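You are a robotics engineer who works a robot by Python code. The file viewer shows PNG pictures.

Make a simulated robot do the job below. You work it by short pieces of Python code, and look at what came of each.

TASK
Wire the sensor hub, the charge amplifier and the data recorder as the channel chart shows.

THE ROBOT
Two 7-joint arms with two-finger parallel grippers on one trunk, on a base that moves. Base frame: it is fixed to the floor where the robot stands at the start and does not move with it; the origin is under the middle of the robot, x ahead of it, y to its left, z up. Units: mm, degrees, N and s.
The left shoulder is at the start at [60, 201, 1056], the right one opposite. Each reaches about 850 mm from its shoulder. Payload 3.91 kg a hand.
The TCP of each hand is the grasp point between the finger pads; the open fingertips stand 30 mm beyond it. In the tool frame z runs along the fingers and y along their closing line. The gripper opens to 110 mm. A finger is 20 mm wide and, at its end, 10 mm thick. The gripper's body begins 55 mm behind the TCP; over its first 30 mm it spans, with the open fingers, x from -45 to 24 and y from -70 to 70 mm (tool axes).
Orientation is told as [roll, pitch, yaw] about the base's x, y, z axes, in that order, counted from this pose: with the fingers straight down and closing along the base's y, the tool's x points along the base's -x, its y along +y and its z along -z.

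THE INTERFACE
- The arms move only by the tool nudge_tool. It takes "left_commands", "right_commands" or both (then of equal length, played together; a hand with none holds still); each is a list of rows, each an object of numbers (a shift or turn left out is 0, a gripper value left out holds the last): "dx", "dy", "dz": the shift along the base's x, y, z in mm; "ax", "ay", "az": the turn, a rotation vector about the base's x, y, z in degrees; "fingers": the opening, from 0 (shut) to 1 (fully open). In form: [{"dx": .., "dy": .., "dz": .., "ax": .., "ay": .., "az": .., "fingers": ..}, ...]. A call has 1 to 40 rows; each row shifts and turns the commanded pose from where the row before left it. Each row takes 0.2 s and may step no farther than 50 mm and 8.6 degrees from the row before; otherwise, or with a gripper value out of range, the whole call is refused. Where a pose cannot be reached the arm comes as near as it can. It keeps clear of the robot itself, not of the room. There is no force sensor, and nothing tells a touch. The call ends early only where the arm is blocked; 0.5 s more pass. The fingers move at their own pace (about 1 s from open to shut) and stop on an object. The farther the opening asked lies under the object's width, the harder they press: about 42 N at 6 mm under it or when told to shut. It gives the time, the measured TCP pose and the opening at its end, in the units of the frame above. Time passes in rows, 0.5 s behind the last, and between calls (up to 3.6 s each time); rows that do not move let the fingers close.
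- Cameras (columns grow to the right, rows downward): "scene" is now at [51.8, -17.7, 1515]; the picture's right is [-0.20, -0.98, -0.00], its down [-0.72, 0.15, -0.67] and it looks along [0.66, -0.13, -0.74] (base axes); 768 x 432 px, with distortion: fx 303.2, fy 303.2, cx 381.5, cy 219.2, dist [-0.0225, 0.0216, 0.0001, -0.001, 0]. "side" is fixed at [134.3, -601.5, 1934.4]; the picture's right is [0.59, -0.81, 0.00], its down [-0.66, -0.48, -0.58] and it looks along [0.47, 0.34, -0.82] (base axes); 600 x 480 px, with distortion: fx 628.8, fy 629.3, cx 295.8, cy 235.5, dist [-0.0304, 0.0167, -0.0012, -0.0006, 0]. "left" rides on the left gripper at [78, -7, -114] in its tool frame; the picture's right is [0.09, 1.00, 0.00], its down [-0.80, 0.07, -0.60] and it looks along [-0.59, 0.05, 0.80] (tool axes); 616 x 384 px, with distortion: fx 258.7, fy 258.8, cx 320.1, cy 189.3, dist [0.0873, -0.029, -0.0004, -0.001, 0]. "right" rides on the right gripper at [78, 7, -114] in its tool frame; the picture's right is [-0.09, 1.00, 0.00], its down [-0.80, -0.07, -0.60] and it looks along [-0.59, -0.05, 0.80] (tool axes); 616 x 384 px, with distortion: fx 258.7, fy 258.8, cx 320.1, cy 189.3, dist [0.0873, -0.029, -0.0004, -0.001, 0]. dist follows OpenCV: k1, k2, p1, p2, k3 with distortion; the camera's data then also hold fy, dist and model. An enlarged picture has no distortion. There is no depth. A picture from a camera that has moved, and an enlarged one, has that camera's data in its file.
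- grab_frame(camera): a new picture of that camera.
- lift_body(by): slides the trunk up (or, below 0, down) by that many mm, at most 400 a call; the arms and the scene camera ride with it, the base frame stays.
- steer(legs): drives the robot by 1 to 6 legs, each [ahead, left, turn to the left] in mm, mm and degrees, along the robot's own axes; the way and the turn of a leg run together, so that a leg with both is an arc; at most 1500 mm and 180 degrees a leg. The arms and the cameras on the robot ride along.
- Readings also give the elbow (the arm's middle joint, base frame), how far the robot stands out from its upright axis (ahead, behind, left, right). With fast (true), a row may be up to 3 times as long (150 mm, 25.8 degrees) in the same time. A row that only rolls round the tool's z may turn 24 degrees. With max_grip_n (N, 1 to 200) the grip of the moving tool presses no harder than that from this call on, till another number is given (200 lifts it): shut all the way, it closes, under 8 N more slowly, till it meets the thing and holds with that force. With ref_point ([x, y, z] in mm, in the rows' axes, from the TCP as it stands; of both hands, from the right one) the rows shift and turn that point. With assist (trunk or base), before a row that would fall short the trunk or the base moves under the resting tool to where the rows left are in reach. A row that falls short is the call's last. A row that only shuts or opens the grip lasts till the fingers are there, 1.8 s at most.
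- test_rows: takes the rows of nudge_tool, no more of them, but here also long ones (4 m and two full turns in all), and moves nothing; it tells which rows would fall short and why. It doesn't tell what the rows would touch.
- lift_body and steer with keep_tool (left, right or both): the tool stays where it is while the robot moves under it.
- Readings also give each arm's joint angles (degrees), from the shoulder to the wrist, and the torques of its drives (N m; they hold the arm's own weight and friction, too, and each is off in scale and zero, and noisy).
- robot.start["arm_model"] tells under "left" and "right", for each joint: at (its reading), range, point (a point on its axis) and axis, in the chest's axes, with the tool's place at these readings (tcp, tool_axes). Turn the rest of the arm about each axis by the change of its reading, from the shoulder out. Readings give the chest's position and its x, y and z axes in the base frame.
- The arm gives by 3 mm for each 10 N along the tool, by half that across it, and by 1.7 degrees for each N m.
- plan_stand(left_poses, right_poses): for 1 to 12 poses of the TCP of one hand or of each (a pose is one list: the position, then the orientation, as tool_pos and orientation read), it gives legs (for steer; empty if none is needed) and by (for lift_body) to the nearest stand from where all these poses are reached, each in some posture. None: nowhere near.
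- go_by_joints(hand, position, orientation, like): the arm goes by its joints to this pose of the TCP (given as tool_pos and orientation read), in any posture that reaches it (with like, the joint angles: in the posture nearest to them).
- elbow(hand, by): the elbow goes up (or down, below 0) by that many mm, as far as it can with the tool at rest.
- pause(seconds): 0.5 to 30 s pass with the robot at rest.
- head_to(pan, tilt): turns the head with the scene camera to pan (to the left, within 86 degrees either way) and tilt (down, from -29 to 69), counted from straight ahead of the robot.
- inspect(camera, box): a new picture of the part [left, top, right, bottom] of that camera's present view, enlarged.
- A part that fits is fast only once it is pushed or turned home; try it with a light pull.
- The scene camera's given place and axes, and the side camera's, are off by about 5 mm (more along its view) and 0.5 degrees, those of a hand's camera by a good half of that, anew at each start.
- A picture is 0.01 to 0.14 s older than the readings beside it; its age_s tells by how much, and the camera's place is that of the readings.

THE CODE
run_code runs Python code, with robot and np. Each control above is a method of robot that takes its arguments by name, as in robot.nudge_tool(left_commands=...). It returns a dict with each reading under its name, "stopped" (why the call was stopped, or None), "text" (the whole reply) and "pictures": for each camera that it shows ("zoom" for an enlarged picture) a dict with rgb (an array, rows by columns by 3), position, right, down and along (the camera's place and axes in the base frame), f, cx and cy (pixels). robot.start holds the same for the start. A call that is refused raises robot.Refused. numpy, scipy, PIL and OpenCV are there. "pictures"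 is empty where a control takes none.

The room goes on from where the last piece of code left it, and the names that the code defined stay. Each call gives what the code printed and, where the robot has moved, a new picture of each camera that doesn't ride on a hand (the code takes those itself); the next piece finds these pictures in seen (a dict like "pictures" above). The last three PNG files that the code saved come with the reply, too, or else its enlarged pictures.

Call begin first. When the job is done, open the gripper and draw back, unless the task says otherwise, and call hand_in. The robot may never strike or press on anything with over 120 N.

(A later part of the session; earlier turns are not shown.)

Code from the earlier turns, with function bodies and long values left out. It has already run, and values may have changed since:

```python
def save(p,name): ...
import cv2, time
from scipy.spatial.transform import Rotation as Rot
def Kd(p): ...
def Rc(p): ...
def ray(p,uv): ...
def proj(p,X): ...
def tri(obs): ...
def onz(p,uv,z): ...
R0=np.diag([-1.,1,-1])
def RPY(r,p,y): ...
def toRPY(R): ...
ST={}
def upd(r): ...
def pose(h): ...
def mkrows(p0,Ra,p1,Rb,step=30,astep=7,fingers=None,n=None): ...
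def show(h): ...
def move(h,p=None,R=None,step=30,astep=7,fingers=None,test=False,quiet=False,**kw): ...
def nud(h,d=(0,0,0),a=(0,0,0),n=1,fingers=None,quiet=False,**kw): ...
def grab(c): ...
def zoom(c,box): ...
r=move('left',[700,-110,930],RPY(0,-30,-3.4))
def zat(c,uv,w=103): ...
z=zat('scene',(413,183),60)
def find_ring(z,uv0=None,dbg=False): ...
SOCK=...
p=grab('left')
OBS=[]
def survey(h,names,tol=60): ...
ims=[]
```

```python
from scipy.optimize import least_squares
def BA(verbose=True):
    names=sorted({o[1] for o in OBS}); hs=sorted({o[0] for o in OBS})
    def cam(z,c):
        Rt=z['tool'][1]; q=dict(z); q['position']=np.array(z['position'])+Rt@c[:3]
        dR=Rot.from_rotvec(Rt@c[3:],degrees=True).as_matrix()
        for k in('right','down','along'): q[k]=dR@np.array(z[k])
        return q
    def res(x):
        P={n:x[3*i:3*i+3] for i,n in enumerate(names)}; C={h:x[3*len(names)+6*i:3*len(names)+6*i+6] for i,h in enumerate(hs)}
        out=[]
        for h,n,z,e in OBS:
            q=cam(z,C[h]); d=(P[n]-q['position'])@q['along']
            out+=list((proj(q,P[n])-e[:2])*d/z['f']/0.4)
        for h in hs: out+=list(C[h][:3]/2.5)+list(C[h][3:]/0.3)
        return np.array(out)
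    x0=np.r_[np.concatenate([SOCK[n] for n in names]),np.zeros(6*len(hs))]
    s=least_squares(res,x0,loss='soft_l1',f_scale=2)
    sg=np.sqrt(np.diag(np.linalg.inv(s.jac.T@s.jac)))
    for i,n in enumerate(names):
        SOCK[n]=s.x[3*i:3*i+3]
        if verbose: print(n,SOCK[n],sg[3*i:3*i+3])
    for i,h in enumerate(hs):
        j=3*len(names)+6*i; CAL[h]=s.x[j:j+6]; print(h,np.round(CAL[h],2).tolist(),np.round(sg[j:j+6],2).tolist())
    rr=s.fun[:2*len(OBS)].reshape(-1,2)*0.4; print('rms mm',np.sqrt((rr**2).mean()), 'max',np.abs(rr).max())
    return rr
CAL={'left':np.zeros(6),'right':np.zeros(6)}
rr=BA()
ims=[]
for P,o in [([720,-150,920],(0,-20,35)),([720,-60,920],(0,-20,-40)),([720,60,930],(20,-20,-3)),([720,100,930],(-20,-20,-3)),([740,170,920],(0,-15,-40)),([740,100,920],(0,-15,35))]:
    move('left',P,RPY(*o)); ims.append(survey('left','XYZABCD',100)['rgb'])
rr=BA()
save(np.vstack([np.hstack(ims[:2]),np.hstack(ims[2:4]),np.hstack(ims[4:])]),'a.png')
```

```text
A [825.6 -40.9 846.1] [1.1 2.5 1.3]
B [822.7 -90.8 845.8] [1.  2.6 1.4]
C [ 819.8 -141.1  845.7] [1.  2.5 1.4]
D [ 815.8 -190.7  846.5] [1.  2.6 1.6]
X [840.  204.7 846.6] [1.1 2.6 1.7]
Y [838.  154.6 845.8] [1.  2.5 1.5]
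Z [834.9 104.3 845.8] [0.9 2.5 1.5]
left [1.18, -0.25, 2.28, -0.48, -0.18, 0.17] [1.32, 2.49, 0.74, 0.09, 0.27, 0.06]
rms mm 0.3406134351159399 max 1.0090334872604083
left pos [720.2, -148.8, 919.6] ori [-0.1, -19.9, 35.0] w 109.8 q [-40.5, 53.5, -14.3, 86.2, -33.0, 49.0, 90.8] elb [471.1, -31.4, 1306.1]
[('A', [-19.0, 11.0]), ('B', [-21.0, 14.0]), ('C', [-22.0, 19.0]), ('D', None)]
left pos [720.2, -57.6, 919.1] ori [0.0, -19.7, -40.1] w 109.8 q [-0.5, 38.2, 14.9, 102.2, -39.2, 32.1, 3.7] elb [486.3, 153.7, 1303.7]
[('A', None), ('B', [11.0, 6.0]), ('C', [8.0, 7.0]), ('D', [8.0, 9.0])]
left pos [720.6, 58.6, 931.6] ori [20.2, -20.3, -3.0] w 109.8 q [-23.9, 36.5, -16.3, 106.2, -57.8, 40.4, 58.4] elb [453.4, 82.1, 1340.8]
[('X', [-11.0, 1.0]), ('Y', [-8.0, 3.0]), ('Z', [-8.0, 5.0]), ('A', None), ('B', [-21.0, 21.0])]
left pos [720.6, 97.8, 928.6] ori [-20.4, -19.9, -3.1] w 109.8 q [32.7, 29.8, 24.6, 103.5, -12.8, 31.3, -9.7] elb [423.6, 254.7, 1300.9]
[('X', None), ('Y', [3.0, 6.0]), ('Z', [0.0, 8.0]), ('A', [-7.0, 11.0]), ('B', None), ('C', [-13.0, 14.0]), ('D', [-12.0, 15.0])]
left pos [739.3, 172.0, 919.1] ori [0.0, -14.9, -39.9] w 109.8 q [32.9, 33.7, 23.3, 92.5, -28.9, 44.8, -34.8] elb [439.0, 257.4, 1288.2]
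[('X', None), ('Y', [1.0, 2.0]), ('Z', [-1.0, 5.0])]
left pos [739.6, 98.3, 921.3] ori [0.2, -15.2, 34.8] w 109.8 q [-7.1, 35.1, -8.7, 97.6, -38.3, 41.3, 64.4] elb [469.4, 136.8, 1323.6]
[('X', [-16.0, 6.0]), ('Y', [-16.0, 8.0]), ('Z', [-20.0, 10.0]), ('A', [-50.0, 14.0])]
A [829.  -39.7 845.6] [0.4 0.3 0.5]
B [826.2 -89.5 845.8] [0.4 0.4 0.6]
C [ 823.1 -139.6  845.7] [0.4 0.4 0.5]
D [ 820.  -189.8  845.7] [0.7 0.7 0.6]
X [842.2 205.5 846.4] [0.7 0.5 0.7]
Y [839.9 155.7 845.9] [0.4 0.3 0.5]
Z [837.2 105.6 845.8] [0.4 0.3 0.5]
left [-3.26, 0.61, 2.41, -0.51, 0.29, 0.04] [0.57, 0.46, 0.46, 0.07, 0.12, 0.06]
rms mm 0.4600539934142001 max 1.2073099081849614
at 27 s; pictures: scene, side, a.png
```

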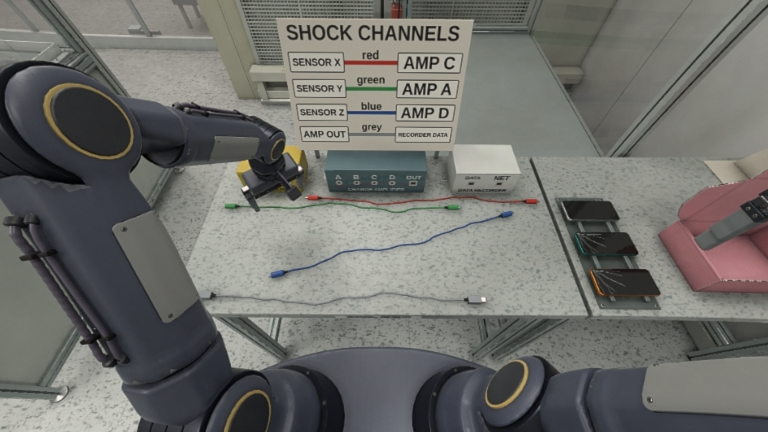

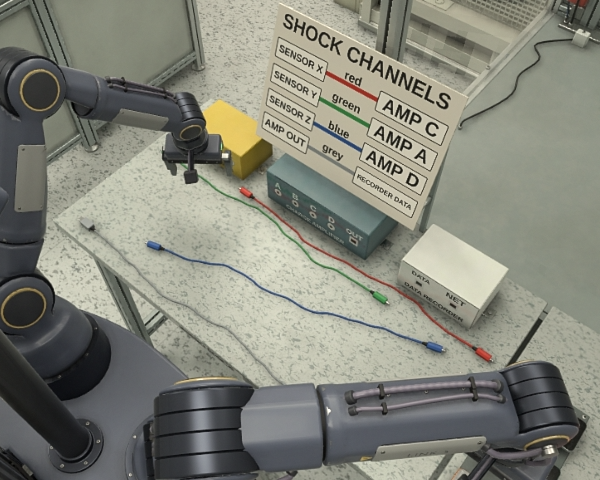

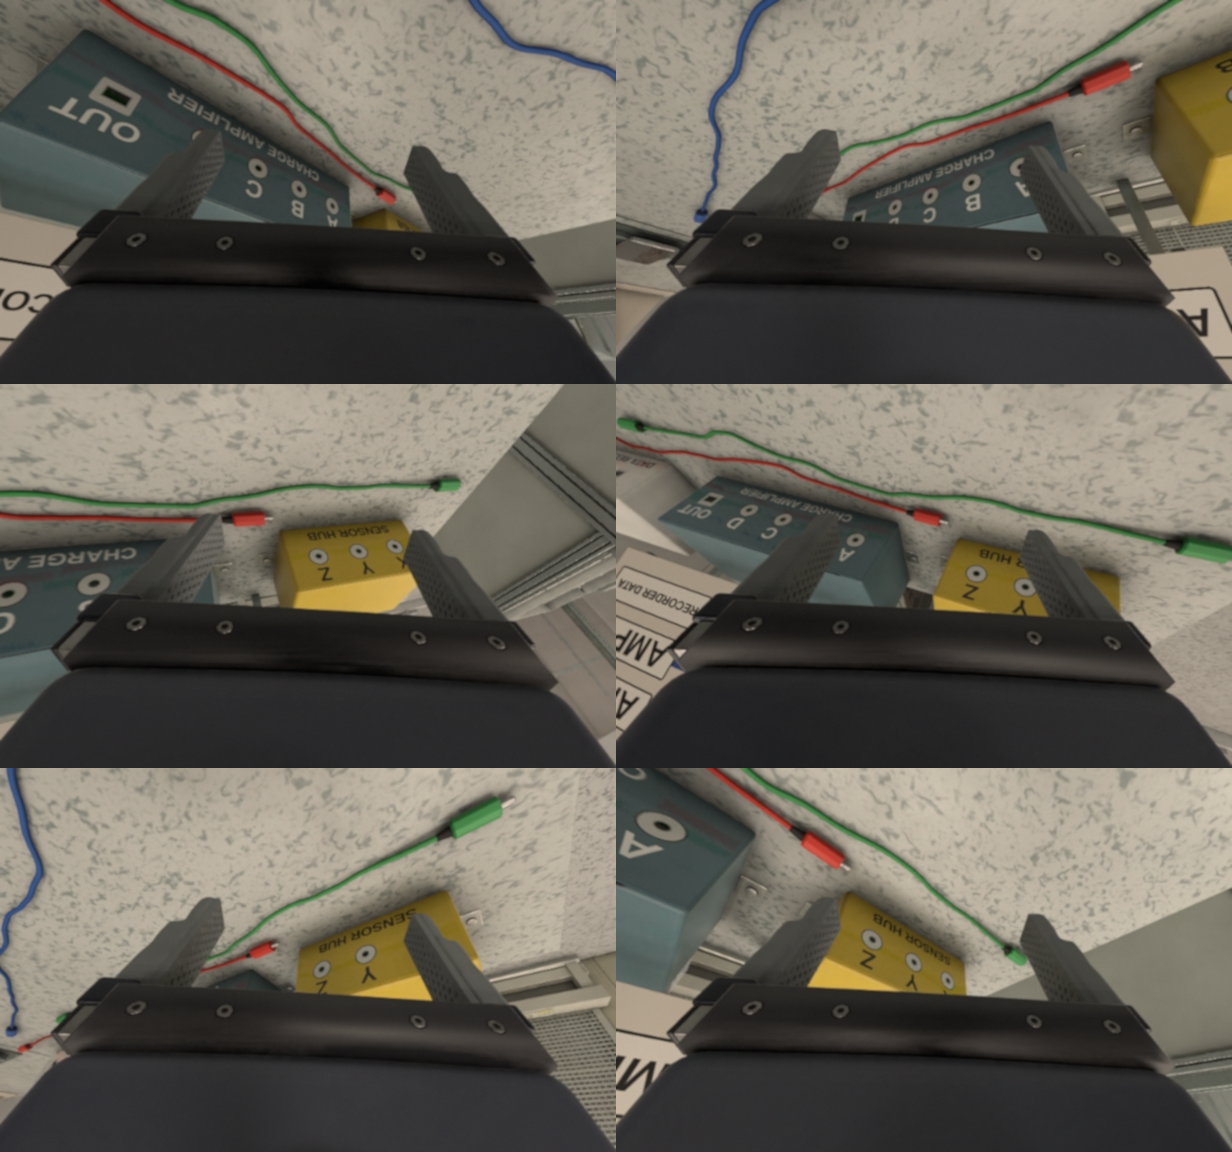

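```python
def cal(z):
    if z.get('cam') not in CAL or z.get('caled'): return z
    c=CAL[z['cam']]; Rt=z['tool'][1]; q=dict(z); q['position']=np.array(z['position'])+Rt@c[:3]
    dR=Rot.from_rotvec(Rt@c[3:],degrees=True).as_matrix()
    for k in('right','down','along'): q[k]=dR@np.array(z[k])
    q['caled']=True
    return q
move('left',[660,230,980],RPY(0,0,-3.4))
move('right',[660,-330,980],RPY(0,-20,-3.4),test=True)
move('right',[660,-330,980],RPY(0,-20,-3.4))
ims=[]
for P,o in [([710,-200,920],(0,-25,-3.4)),([750,-130,900],(0,0,-3.4)),([710,-200,920],(0,-20,35)),([720,-100,920],(0,-20,-35)),([710,-160,930],(20,-20,-3)),([710,-130,930],(-20,-20,-3))]:
    move('right',P,RPY(*o)); ims.append(survey('right','XYZABCD',100)['rgb'])
rr=BA()
save(np.vstack([np.hstack(ims[:2]),np.hstack(ims[2:4]),np.hstack(ims[4:])]),'a.png')
```

```text
left pos [657.1, 230.6, 980.6] ori [-0.1, 0.1, -3.6] w 109.8 q [20.9, 19.9, 3.9, 95.9, -23.6, 60.4, -6.3] elb [383.5, 218.2, 1340.6]
every row is in reach
right pos [660.1, -330.8, 979.0] ori [0.2, -19.9, -3.5] w 110.0 q [3.7, 20.9, 15.9, 112.8, -47.2, 39.3, 42.3] elb [359.7, -449.0, 1349.0]
right pos [706.1, -199.6, 921.3] ori [-0.4, -25.0, -3.4] w 110.0 q [-17.3, 41.4, 9.2, 104.7, -66.9, 36.8, 75.6] elb [462.0, -362.7, 1313.0]
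[('A', [2.0, 6.0]), ('B', None), ('C', [-2.0, 6.0]), ('D', [-3.0, 7.0])]
right pos [750.2, -130.5, 900.6] ori [0.1, -0.2, -3.3] w 110.0 q [-13.2, 62.5, 22.4, 68.1, -41.6, 67.5, 47.3] elb [538.1, -332.7, 1224.7]
[('A', None), ('B', [-9.0, -12.0]), ('C', [-12.0, -11.0]), ('D', [-14.0, -11.0])]
right pos [711.8, -199.9, 917.8] ori [0.3, -20.1, 34.8] w 110.0 q [5.0, 44.7, 30.4, 100.1, -55.8, 39.0, 18.8] elb [479.4, -439.9, 1273.9]
[('A', [-5.0, -0.0]), ('B', [-8.0, -2.0]), ('C', [-10.0, -2.0]), ('D', [-12.0, -2.0])]
right pos [719.4, -96.8, 920.1] ori [-0.3, -19.9, -35.0] w 110.0 q [-30.9, 57.2, 8.9, 80.5, -51.1, 59.5, 98.5] elb [491.7, -267.3, 1275.6]
[('A', [-10.0, -6.0]), ('B', [-13.0, -5.0]), ('C', [-12.0, -4.0]), ('D', [-11.0, -3.0])]
right pos [711.9, -162.1, 931.5] ori [20.0, -20.2, -2.8] w 110.0 q [1.2, 43.4, 27.5, 102.1, -52.9, 28.4, 54.2] elb [476.0, -430.0, 1284.6]
[('X', [-3.0, -3.0]), ('Y', [-1.0, -4.0]), ('Z', [-1.0, -4.0]), ('A', [-1.0, -5.0]), ('B', [-4.0, -5.0]), ('C', [-6.0, -5.0]), ('D', [-7.0, -4.0])]
right pos [709.9, -129.1, 929.6] ori [-20.1, -19.9, -3.0] w 110.0 q [-31.1, 56.4, 9.9, 83.6, -58.6, 67.1, 74.5] elb [492.7, -271.9, 1285.2]
[('A', None), ('B', [-4.0, -6.0]), ('C', [-5.0, -6.0]), ('D', [-6.0, -5.0])]
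A [828.7 -39.6 846.2] [0.3 0.3 0.4]
B [825.7 -89.5 846.2] [0.3 0.3 0.4]
C [ 822.6 -139.4  846.3] [0.3 0.3 0.4]
D [ 819.4 -189.2  846.5] [0.4 0.3 0.4]
X [842.9 206.  845.9] [0.5 0.5 0.6]
Y [840.1 155.9 845.9] [0.4 0.3 0.4]
Z [837.1 105.7 846. ] [0.3 0.3 0.4]
left [-3.05, 1.12, 2.16, -0.43, 0.25, 0.07] [0.53, 0.4, 0.41, 0.06, 0.11, 0.05]
right [-2.14, 1.92, 0.24, 0.12, 0.12, -0.02] [0.74, 0.63, 0.67, 0.1, 0.15, 0.1]
rms mm 0.5110512481175798 max 1.8192824013188507
at 44 s; pictures: scene, side, a.png
```

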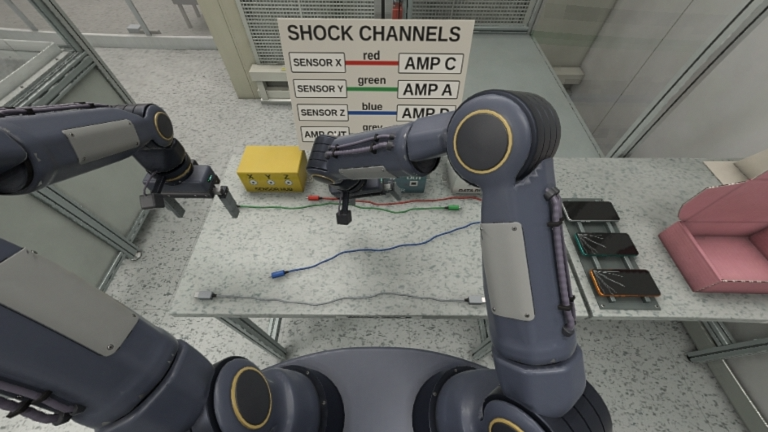

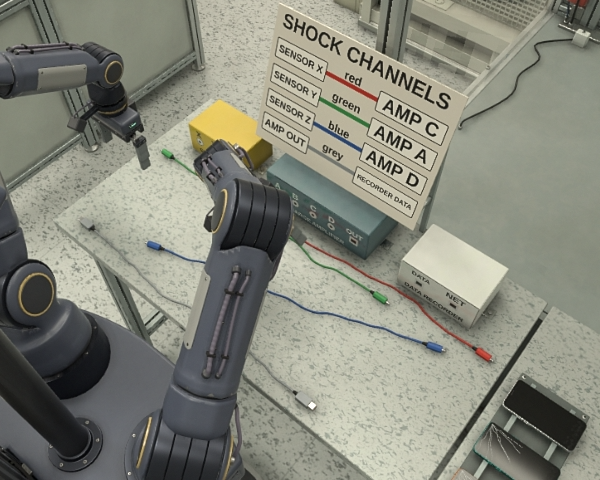

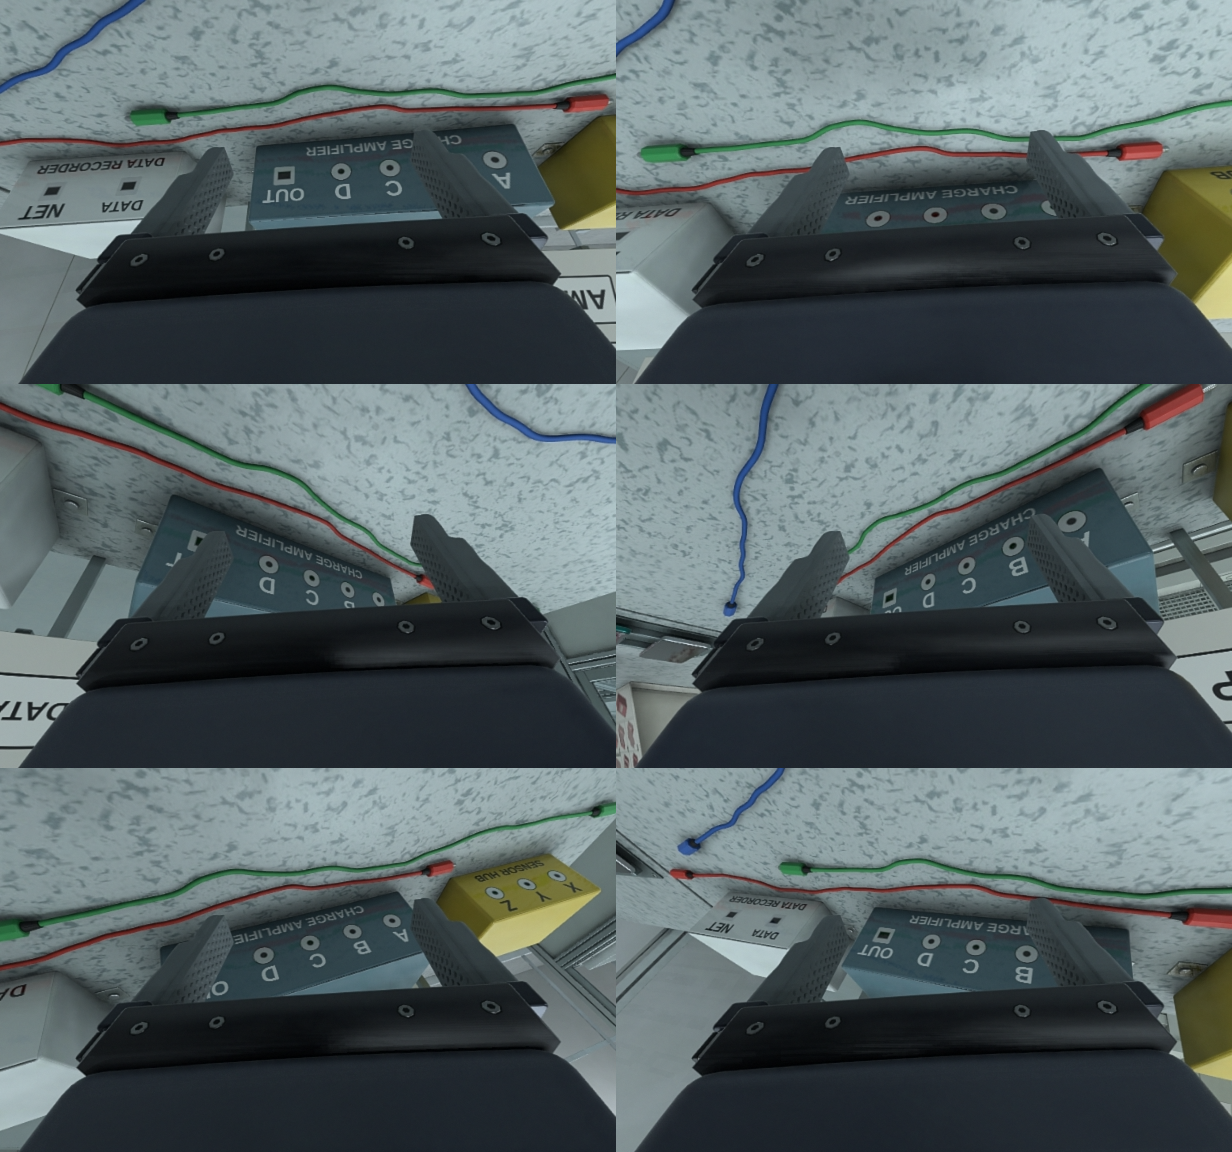

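```python
YAW=-3.45
FW=np.array([np.cos(np.radians(YAW)),np.sin(np.radians(YAW)),0]); LF=np.array([-FW[1],FW[0],0]); UP=np.array([0,0,1.])
def onface(p,uv,P0=None):
    if P0 is None:P0=SOCK['B']
    o,v=ray(p,uv); return o+v*((P0-o)@FW)/(v@FW)
def look(c,X,w=103):
    p=cal(grab(c)); return cal(zat(c,proj(p,X),w))
OUT0=SOCK['D']-LF*62; DATA0=np.array([805,-416,846.])
ZS={'OUT':[],'DATA':[]}; FULL=[]
for P,o in [([730,-250,900],(0,-25,-3.4)),([720,-330,900],(0,-20,-3.4)),([720,-416,900],(0,-25,-3.4))]:
    move('right',P,RPY(*o)); FULL.append(cal(grab('right')))
    ZS['OUT'].append(look('right',OUT0)); ZS['DATA'].append(look('right',DATA0))
save(np.vstack([np.hstack([a['rgb'][:384,:616],b['rgb'][:384,:616]]) for a,b in zip(ZS['OUT'],ZS['DATA'])]),'a.png')
save(np.vstack([f['rgb'] for f in FULL]),'b.png')
```

```text
right pos [728.5, -251.6, 898.9] ori [0.3, -25.1, -3.5] w 110.0 q [-9.2, 42.1, 8.0, 103.9, -69.4, 31.2, 70.2] elb [466.6, -390.2, 1305.4]
right pos [719.4, -329.7, 901.7] ori [0.1, -19.9, -3.4] w 110.0 q [5.6, 37.8, 14.0, 103.5, -59.2, 33.8, 49.7] elb [446.1, -446.9, 1300.9]
right pos [721.3, -416.3, 901.2] ori [0.1, -24.8, -3.3] w 110.0 q [16.6, 33.8, 12.5, 104.7, -59.7, 24.8, 39.3] elb [418.4, -483.5, 1302.5]
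at 47 s; pictures: scene, side, a.png, b.png
```

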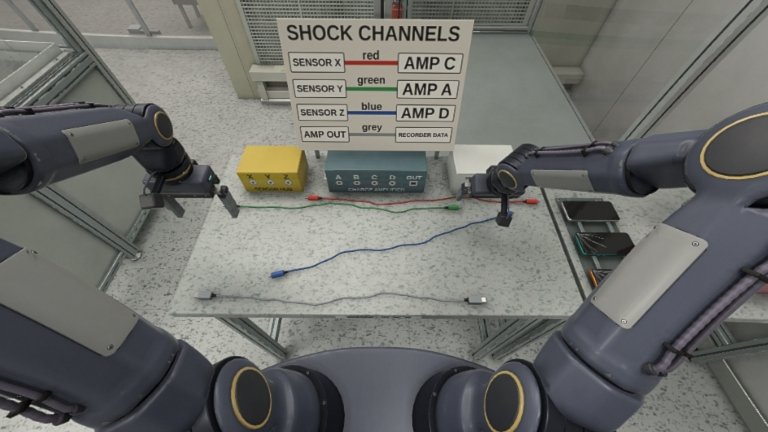

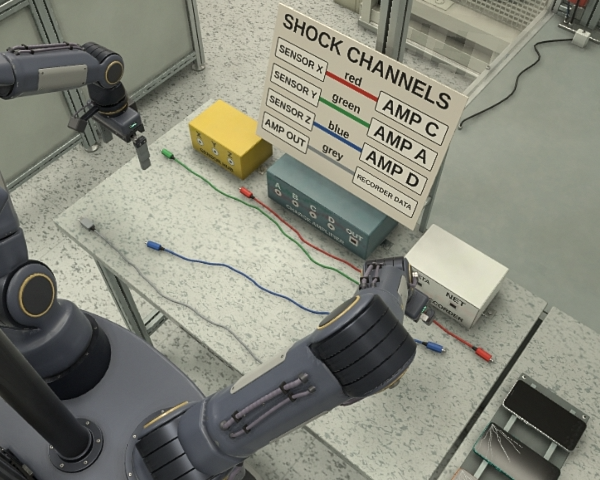

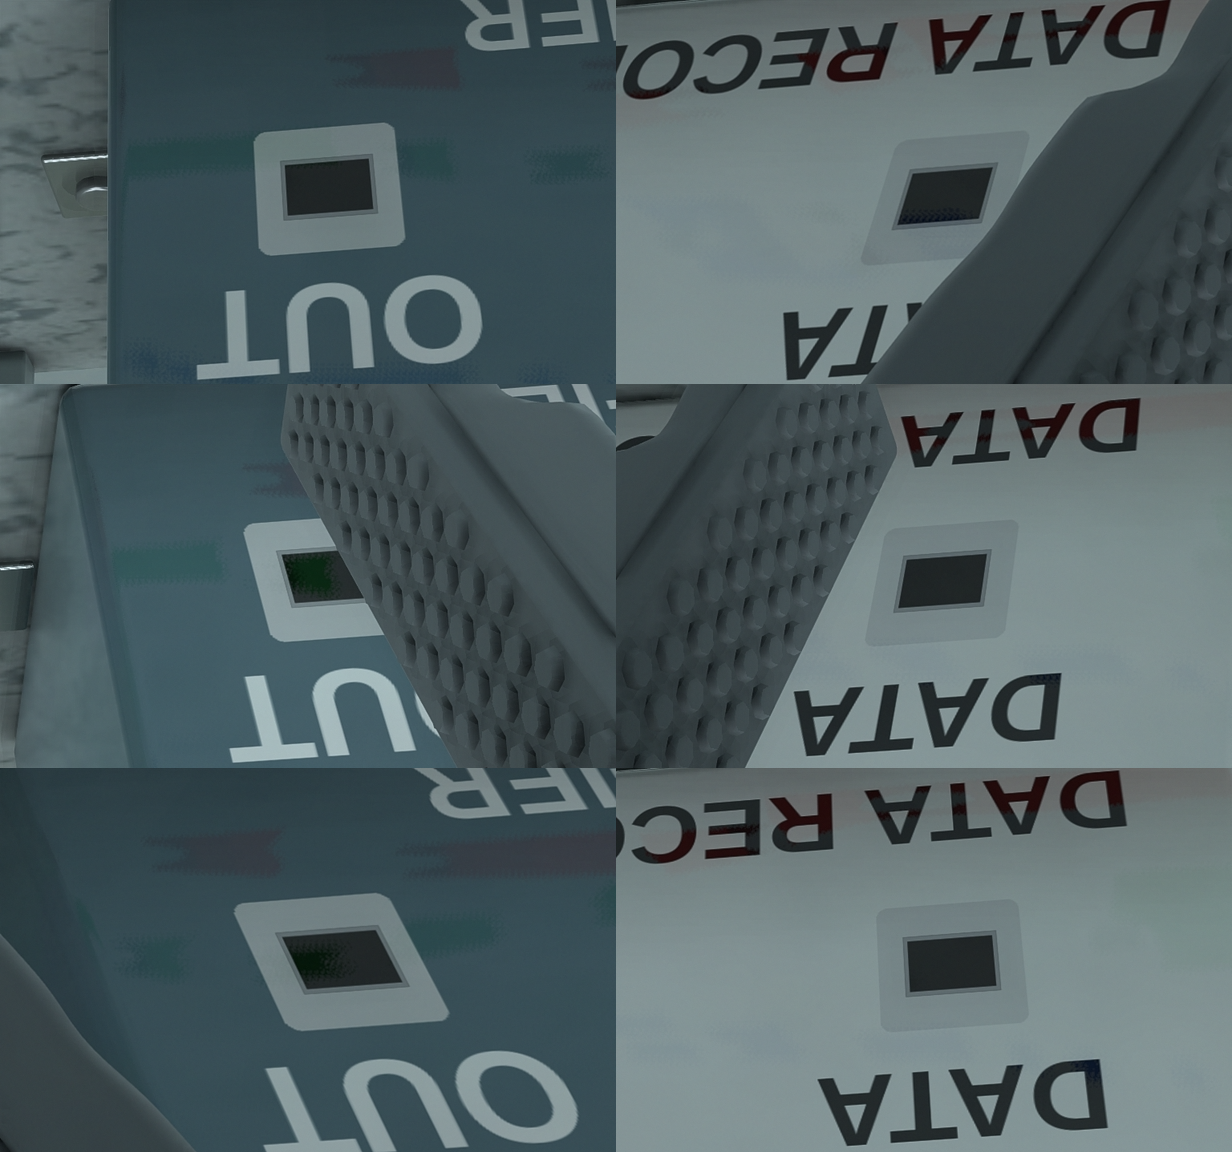

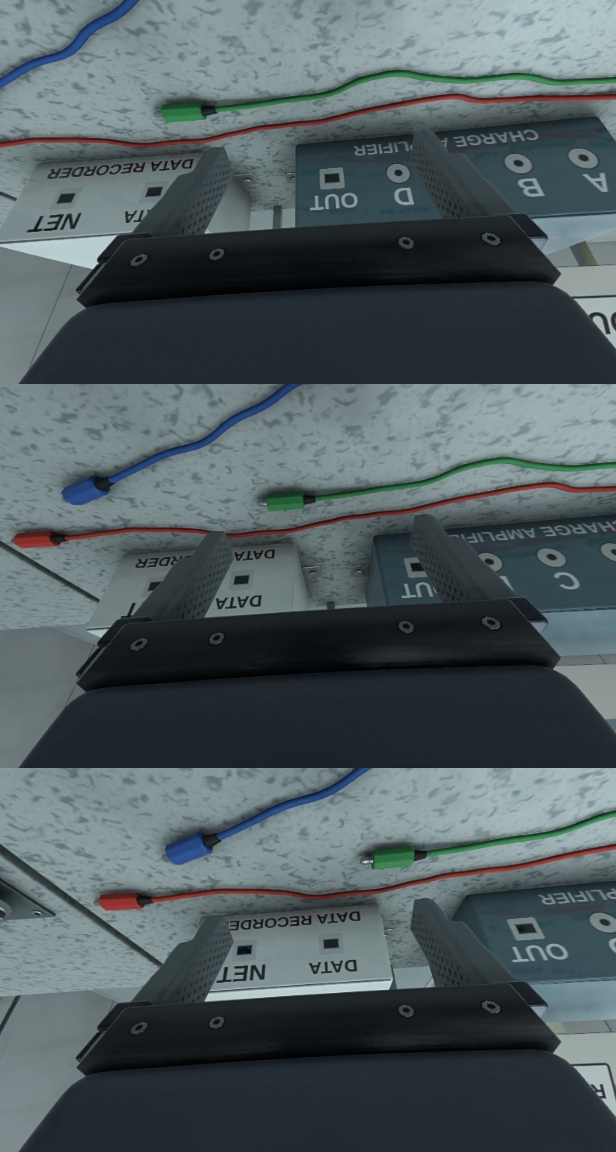

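```python
O0=[(284,163),(371,158),(375,208),(288,215)]; O2=[(282,936-768),(378,930-768),(404,983-768),(307,989-768)]
D0=[(912-616,173),(992-616,167),(981-616,219),(897-616,224)]; D1=[(907-616,559-384),(987-616,553-384),(980-616,602-384),(898-616,608-384)]; D2=[(906-616,940-768),(995-616,935-768),(998-616,986-768),(909-616,992-768)]
Oc=np.array([tri([(ZS['OUT'][0],a),(ZS['OUT'][2],b)])[0] for a,b in zip(O0,O2)]); print(Oc,Oc.mean(0))
Dc=np.array([tri([(ZS['DATA'][0],a),(ZS['DATA'][1],b),(ZS['DATA'][2],c)])[0] for a,b,c in zip(D0,D1,D2)]); print(Dc,Dc.mean(0))
for nm,i,c in [('OUT',0,O0),('OUT',2,O2),('DATA',0,D0),('DATA',1,D1),('DATA',2,D2)]:
    q=np.array([onface(ZS[nm][i],u) for u in c]); print(nm,q.mean(0),np.linalg.norm(q[0]-q[1]),np.linalg.norm(q[1]-q[2]))
print([ (n,round(float((SOCK[n]-SOCK['B'])@FW),1)) for n in SOCK])
def ortho(p,z,c,size=(300,300),res=0.5):
    # top view: image up=+x, right=-y
    H,W=int(size[0]/res),int(size[1]/res)
    ii,jj=np.mgrid[0:H,0:W]
    X=np.stack([c[0]+(H/2-ii)*res,c[1]+(W/2-jj)*res,np.full(ii.shape,z,float)],-1).reshape(-1,3)
    Xc=(X-p['position'])@Rc(p); K,d=Kd(p)
    x,y=Xc[:,0]/Xc[:,2],Xc[:,1]/Xc[:,2]; r2=x*x+y*y; f=1+d[0]*r2+d[1]*r2*r2
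    xd=x*f+2*d[2]*x*y+d[3]*(r2+2*x*x); yd=y*f+d[2]*(r2+2*y*y)+2*d[3]*x*y
    u=(K[0,0]*xd+K[0,2]); v=(K[1,1]*yd+K[1,2]); bad=(Xc[:,2]<5)|(r2>3); u[bad]=-9
    return cv2.remap(p['rgb'],u.reshape(H,W).astype(np.float32),v.reshape(H,W).astype(np.float32),cv2.INTER_CUBIC)
def hp(im):
    g=cv2.cvtColor(im,cv2.COLOR_RGB2GRAY).astype(np.float32); return g-cv2.GaussianBlur(g,(0,0),8)
for i,j,c in [(0,1,(700,-290)),(1,2,(690,-350)),(0,2,(700,-330))]:
    sc_=[]
    for z in np.arange(785,805,0.5):
        a=hp(ortho(FULL[i],z,c,(60,80)));b=hp(ortho(FULL[j],z,c,(60,80))); sc_.append((np.corrcoef(a.ravel(),b.ravel())[0,1],z))
    print(max(sc_))
print('box tops', onface(FULL[0],(300,229)),onface(FULL[2],(300,222)),'bottom',onface(FULL[0],(330,141)),onface(FULL[2],(300,143)))
```

```text
[[ 814.7 -254.2  841.5]
 [ 815.8 -240.7  841.6]
 [ 815.9 -240.8  850.6]
 [ 815.  -254.   850.6]] [ 815.3 -247.4  846.1]
[[ 805.  -418.6  842.1]
 [ 805.  -405.1  842.7]
 [ 805.9 -405.4  851.3]
 [ 805.2 -418.6  851.1]] [ 805.3 -411.9  846.8]
OUT [ 816.1 -247.5  845.4] 13.561608683470768 9.005408882234406
OUT [ 816.2 -246.9  845.8] 13.324495631953486 9.181852095471893
DATA [ 806.2 -412.8  846.2] 13.038401402647256 9.259818773931876
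DATA [ 806.2 -412.3  846.6] 12.987189041549854 9.155742105881604
DATA [ 806.2 -412.   845.9] 13.686260613950548 9.12490085513748
[('X', -0.6), ('Y', -0.4), ('Z', -0.3), ('A', -0.0), ('B', 0.0), ('C', -0.1), ('D', -0.2)]
(np.float64(0.2944534893161472), np.float64(804.5))
(np.float64(0.10378884795979211), np.float64(802.5))
(np.float64(0.06593897256143376), np.float64(801.5))
box tops [ 814.3 -277.4  893. ] [ 804.5 -440.6  889.2] bottom [ 816.2 -246.9  802.3] [ 804.5 -440.4  805.5]
at 47 s; pictures: none, as the robot has not moved
```

```python
SOCK['OUT']=np.array([815.8,-247.3,846.0]); SOCK['DATA']=np.array([805.8,-412.2,846.2])
for i,j,c in [(0,1,(700,-290)),(1,2,(690,-350)),(0,2,(700,-330))]:
    sc_=[]
    for z in np.arange(795,820,0.5):
        a=hp(ortho(FULL[i],z,c,(60,80)));b=hp(ortho(FULL[j],z,c,(60,80))); sc_.append((np.corrcoef(a.ravel(),b.ravel())[0,1],z))
    print(max(sc_))
save(np.vstack([ortho(f,805,(730,-380),(200,500)) for f in FULL]),'a.png')
```

```text
(np.float64(0.6604045820434472), np.float64(819.5))
(np.float64(0.10378884795979211), np.float64(802.5))
(np.float64(0.06593897256143376), np.float64(801.5))
at 47 s; pictures: a.png
```

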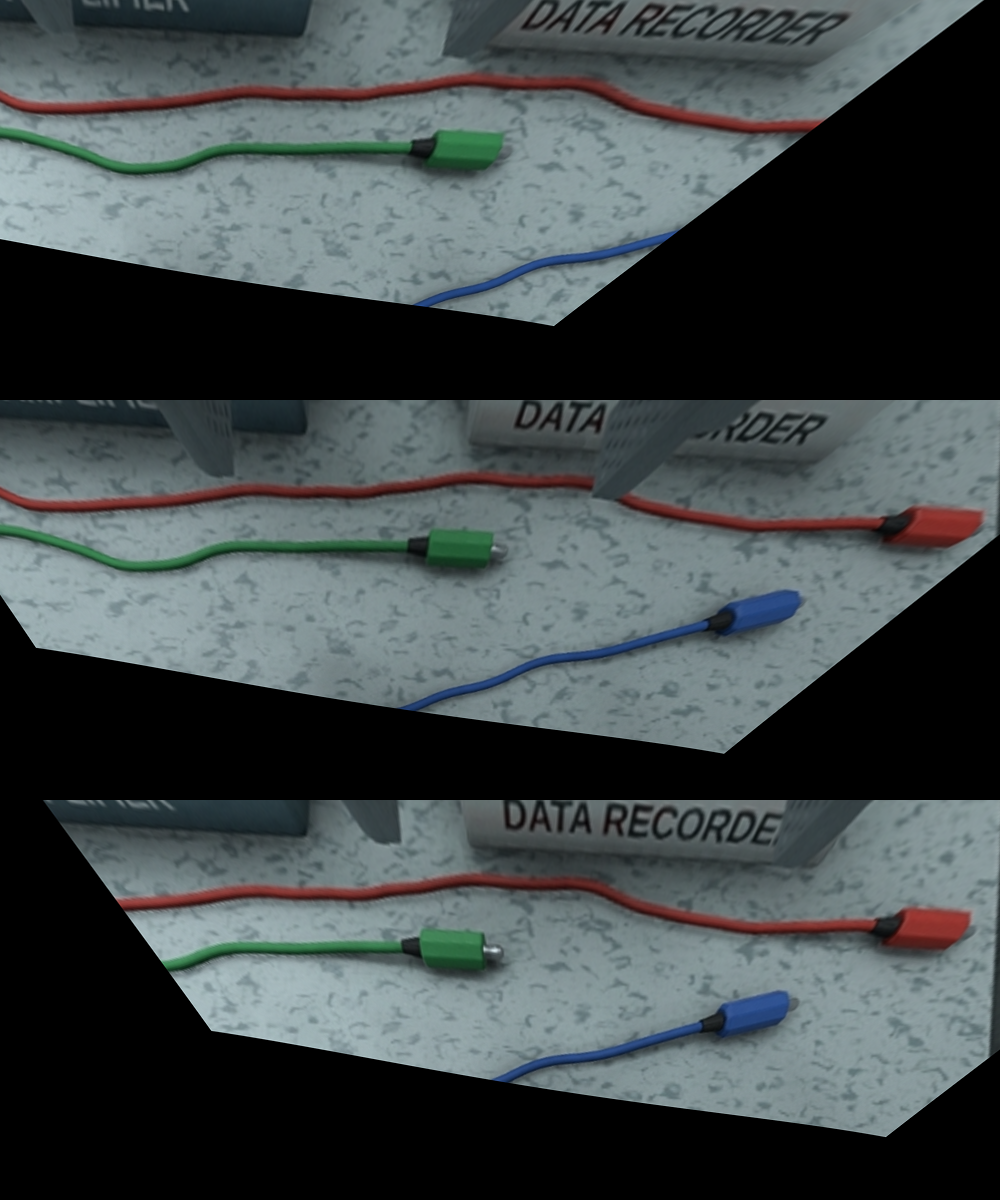

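```python
def ztab(pa,pb,c,z0=802,sz=(30,60)):
    a=hp(ortho(pa,z0,c,sz,0.25)); b=hp(ortho(pb,z0,c,(sz[0]+16,sz[1]+16),0.25))
    m=cv2.matchTemplate(b,a,cv2.TM_CCOEFF_NORMED); i,j=np.unravel_index(m.argmax(),m.shape)
    d=np.array([-(i-32)*.25,-(j-32)*.25,0]); A=np.array([c[0],c[1],z0])
    return round(float(m.max()),2),tri([(pa,proj(pa,A)),(pb,proj(pb,A+d))])
print(ztab(FULL[0],FULL[1],(725,-320)),ztab(FULL[1],FULL[2],(725,-390)),ztab(FULL[0],FULL[2],(728,-380)),ztab(FULL[0],FULL[1],(720,-240)),sep='\n')
```

```text
(0.96, (array([ 726.1, -320.6,  801.1]), [0.4, 0.4]))
(0.94, (array([ 724.5, -389.8,  802.2]), [0.32, 0.32]))
(0.87, (array([ 728.3, -380.2,  801.8]), [0.1, 0.1]))
(0.95, (array([ 722. , -240. ,  799.9]), [0.5, 0.5]))
at 47 s; pictures: none, as the robot has not moved
```

```python
ZT=801.
def move2(pl=None,Rl=None,pr=None,Rr=None,step=30,astep=7,fl=None,fr=None,test=False,quiet=False,**kw):
    a0,A0=pose('left'); b0,B0=pose('right')
    pl=a0 if pl is None else pl; Rl=A0 if Rl is None else Rl; pr=b0 if pr is None else pr; Rr=B0 if Rr is None else Rr
    n=max(len(mkrows(a0,A0,pl,Rl,step,astep)),len(mkrows(b0,B0,pr,Rr,step,astep)))
    L=mkrows(a0,A0,pl,Rl,fingers=fl,n=n); Rr_=mkrows(b0,B0,pr,Rr,fingers=fr,n=n)
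    if test:
        t=robot.test_rows(left_commands=L,right_commands=Rr_); print(t['text']); return t
    for i in range(0,n,40):
        r=upd(robot.nudge_tool(left_commands=L[i:i+40],right_commands=Rr_[i:i+40],**kw))
        if r.get('stopped'): print(r['text']); break
    if not quiet: show('left');show('right')
    return r
move('right',[640,-560,1000],RPY(0,0,YAW))
move('left',[640,330,1000],RPY(0,0,YAW))
def grid(im,c,size,res,st=50):
    im=im.copy();H,W=im.shape[:2]
    for x in range(-1000,1200,st):
        i=int(round(H/2-(x-c[0])/res)); j=int(round(W/2-(x-c[1])/res))
        if 0<=i<H: cv2.line(im,(0,i),(12,i),(255,0,255),1); cv2.putText(im,str(x),(14,i+4),0,0.4,(255,0,255),1)
        if 0<=j<W: cv2.line(im,(j,H-12),(j,H),(255,0,255),1); cv2.putText(im,str(x),(j-14,H-15),0,0.4,(255,0,255),1)
    return im
def tmap(name='map.png',c=(660,-130),size=(460,1060)):
    zs=[zoom('scene',[150,130,390,330]),zoom('scene',[370,130,610,330])]
    a,b=[ortho(scal(z),ZT+4,c,size,0.8) for z in zs]
    a[a.sum(2)==0]=b[a.sum(2)==0]
    save(grid(a,c,size,0.8),name)
SC=np.zeros(6)
def scal(z,c=None):
    c=SC if c is None else c
    q=dict(z); q['position']=np.array(z['position'])+c[:3]; dR=Rot.from_rotvec(c[3:],degrees=True).as_matrix()
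    for k in('right','down','along'): q[k]=dR@np.array(z[k])
    return q
p=grab('scene'); ob=[]
for n in 'XYZABCD':
    z=zat('scene',proj(p,SOCK[n]),100); e=find_ring(z,proj(z,SOCK[n]))
    if e is not None: ob.append((z,n,e)); print(n,e[:2]-proj(z,SOCK[n]))
s=least_squares(lambda c:np.r_[np.concatenate([proj(scal(z,c),SOCK[n])-e[:2] for z,n,e in ob]),c[:3]/5,c[3:]/.5],np.zeros(6)); SC=s.x; print(SC,s.fun)
tmap()
```

```text
right pos [640.8, -559.6, 999.7] ori [-0.3, 0.0, -3.6] w 110.0 q [37.8, 25.0, 25.2, 85.0, -32.1, 69.4, -4.1] elb [350.4, -519.9, 1312.4]
left pos [640.3, 329.6, 998.4] ori [-0.1, 0.1, -3.3] w 109.8 q [31.3, 19.1, 1.0, 86.7, -19.4, 65.1, -23.6] elb [375.6, 234.3, 1336.0]
X [-18.  -30.4]
Y [-16.3 -29.3]
Z [-14.9 -28.6]
A [-11.2 -26.2]
B [ -9.  -25.9]
C [ -7.  -24.7]
D [ -5.4 -24.6]
[ 3.1 -0.8 -7.8 -0.3  0.4  0.2] [-0.1  0.3 -0.1 -0.1  0.1  0.   0.9 -0.3  0.2  0.1 -0.4 -0.3 -0.6  0.3  0.6 -0.2 -1.6 -0.6  0.9  0.3]
at 50 s; pictures: scene, side, map.png
```

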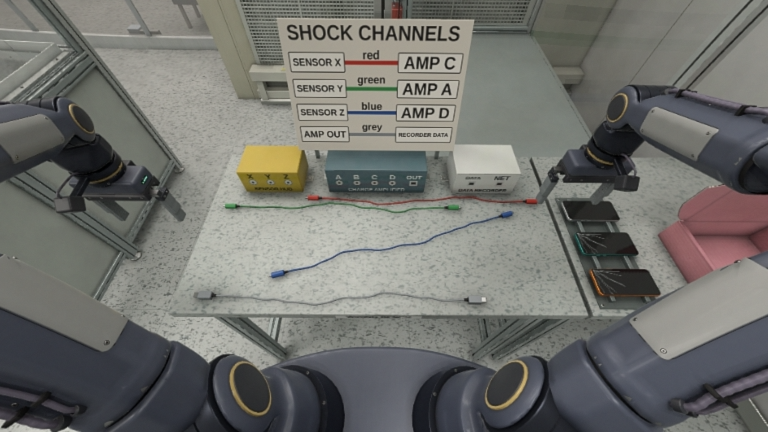

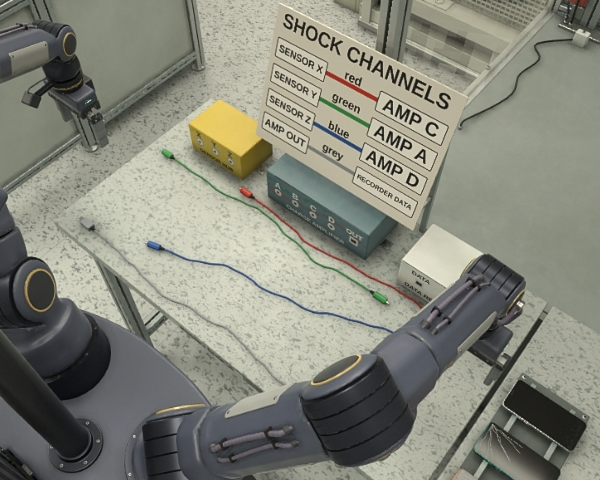

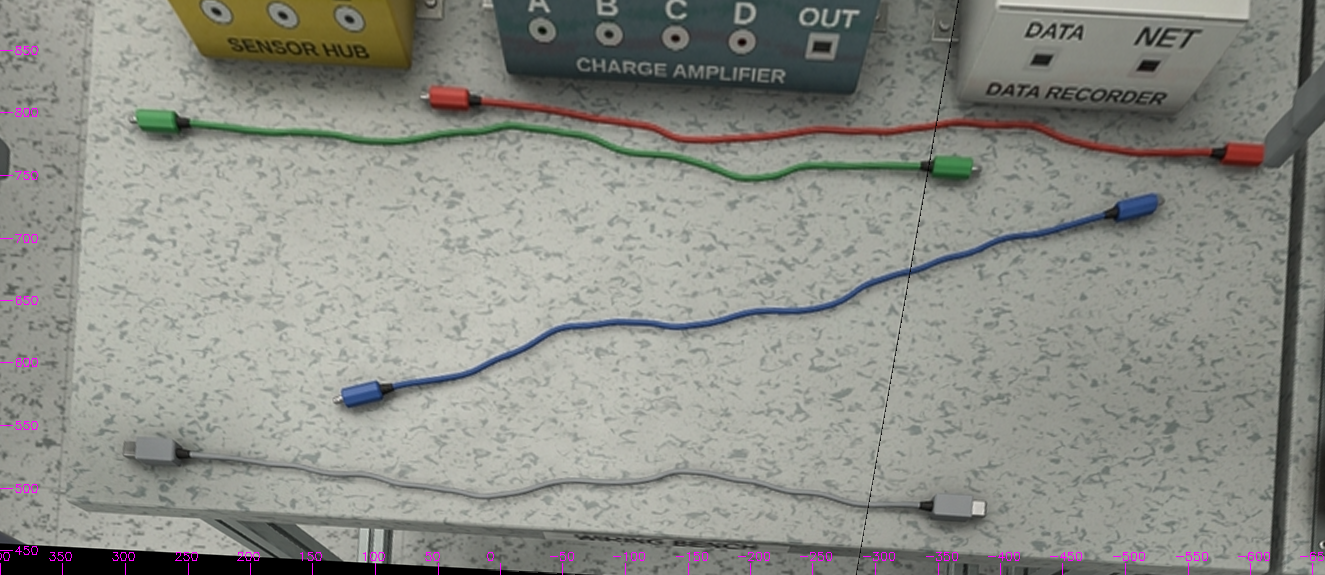

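```python
p=grab('side'); ob=[]
for n in 'XYZABCD':
    z=zat('side',proj(p,SOCK[n]),100); e=find_ring(z,proj(z,SOCK[n]))
    if e is not None: ob.append((z,n,e)); print(n,e[:2]-proj(z,SOCK[n]))
s=least_squares(lambda c:np.r_[np.concatenate([proj(scal(z,c),SOCK[n])-e[:2] for z,n,e in ob]),c[:3]/5,c[3:]/.5],np.zeros(6)); SD=s.x; print(SD,s.fun)
za=scal(zoom('scene',[400,120,540,200])); zb=scal(zoom('scene',[225,120,365,200])); 
zc=scal(zoom('side',[180,90,330,210]),SD); zd=scal(zoom('side',[330,190,480,310]),SD)
save(np.vstack([za['rgb'],zb['rgb']]),'a.png'); save(np.vstack([zc['rgb'],zd['rgb']]),'b.png'); print(za['rgb'].shape,zc['rgb'].shape)
```

```text
X [21.3 10.6]
Y [20.3  9.9]
Z [19.7  9.8]
A [17.3  9. ]
B [16.7  8.2]
C [16.7  8.6]
D [16.7  8.1]
[-2.2 -4.2  3.2  0.3 -0.   0.2] [-0.5 -0.3 -0.2  0.1 -0.1 -0.1  0.6 -0.1  0.6  0.5  0.1 -0.2 -0.5  0.  -0.4 -0.8  0.6  0.6 -0.   0.5]
(435, 768, 3) (479, 600, 3)
at 50 s; pictures: a.png, b.png
```

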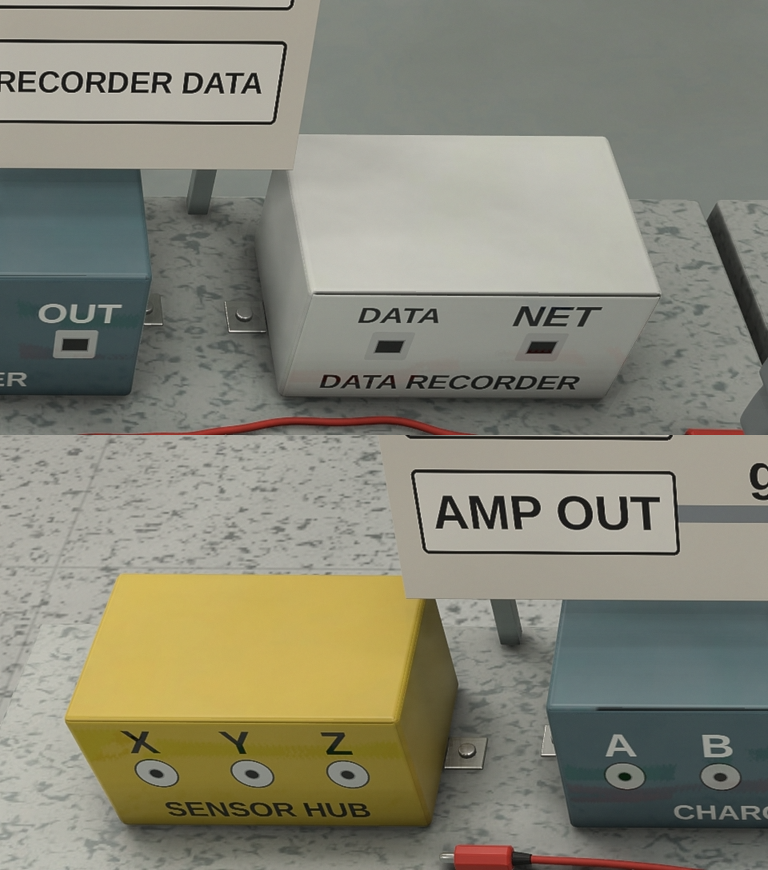

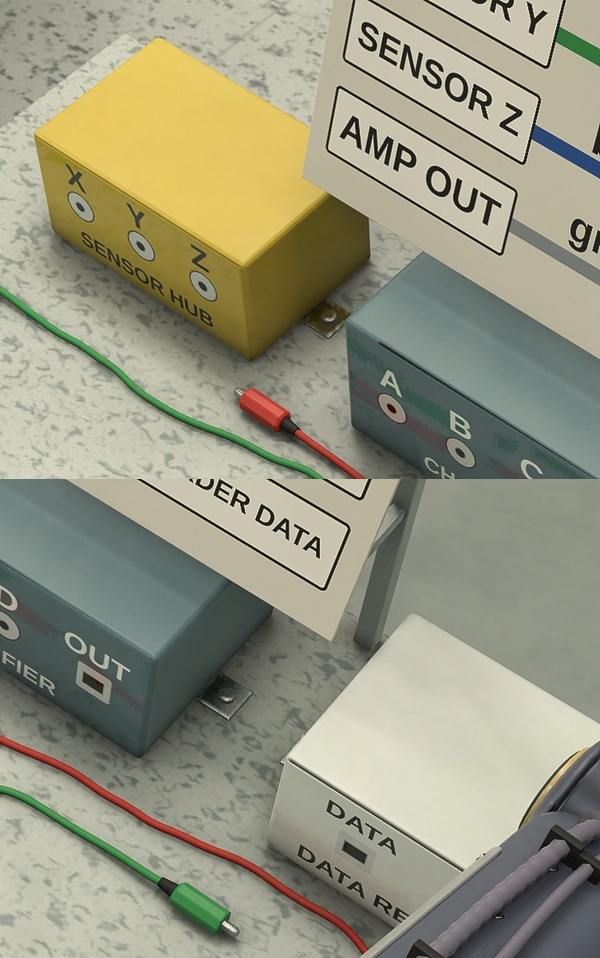

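```python
for n,a,b in [('chart BR',(za,(293,169)),(zd,(333,641-479))),('chart BL',(zb,(405,598-435)),(zc,(303,175))),('hub TL',(zb,(66,719-435)),(zc,(35,134))),('hub TR',(zb,(398,721-435)),(zc,(244,265))),('amp TL',(zb,(547,708-435)),(zc,(347,319))),('amp TR',(za,(150,276)),(zd,(155,661-479))),('rec TL',(za,(310,293)),(zd,(283,759-479)))]:
    print(n,tri([a,b]))
def Rg(yaw,lean=0,pitch=0):
    # yaw of the plug's pointing direction; lean>0: wrist leans back toward the robot (about the table's left axis)
    return Rot.from_rotvec(-LF*lean,degrees=True).as_matrix()@RPY(0,pitch,yaw)
move2([790,273,900],Rg(88),[750,-362,900],Rg(-92,8),test=True)
move2([790,273,900],Rg(88),[750,-362,900],Rg(-92,8),fl=0.4,fr=0.4)
zl=look('left',[793,273,808]); zr=look('right',[757,-362,808])
save(np.vstack([np.hstack([grab('left')['rgb'],grab('right')['rgb']]),np.hstack([zl['rgb'][:384],zr['rgb'][:384]])]),'a.png')
```

```text
chart BR (array([ 858.7, -357.8,  924.8]), [0.01, 0.01])
chart BL (array([886.1,  64.1, 921.8]), [0.07, 0.07])
hub TL (array([847.8, 239. , 883.4]), [0.19, 0.19])
hub TR (array([838. ,  71.3, 884.4]), [0.5, 0.5])
amp TL (array([835. ,  -5.3, 892.7]), [0.21, 0.21])
amp TR (array([ 815.9, -283.2,  895.5]), [0.57, 0.57])
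rec TL (array([ 808.3, -364.8,  887. ]), [0.59, 0.59])
every row is in reach
left pos [793.4, 275.5, 902.8] ori [-0.1, -0.1, 88.0] w 43.9 q [14.4, 47.6, -13.7, 61.8, -9.2, 63.3, 71.9] elb [521.5, 196.6, 1247.2]
right pos [748.8, -361.1, 897.3] ori [8.1, -0.3, -91.9] w 44.0 q [2.3, 43.3, 5.4, 86.6, -33.5, 46.9, 110.8] elb [472.2, -430.9, 1284.8]
at 54 s; pictures: scene, side, a.png
```

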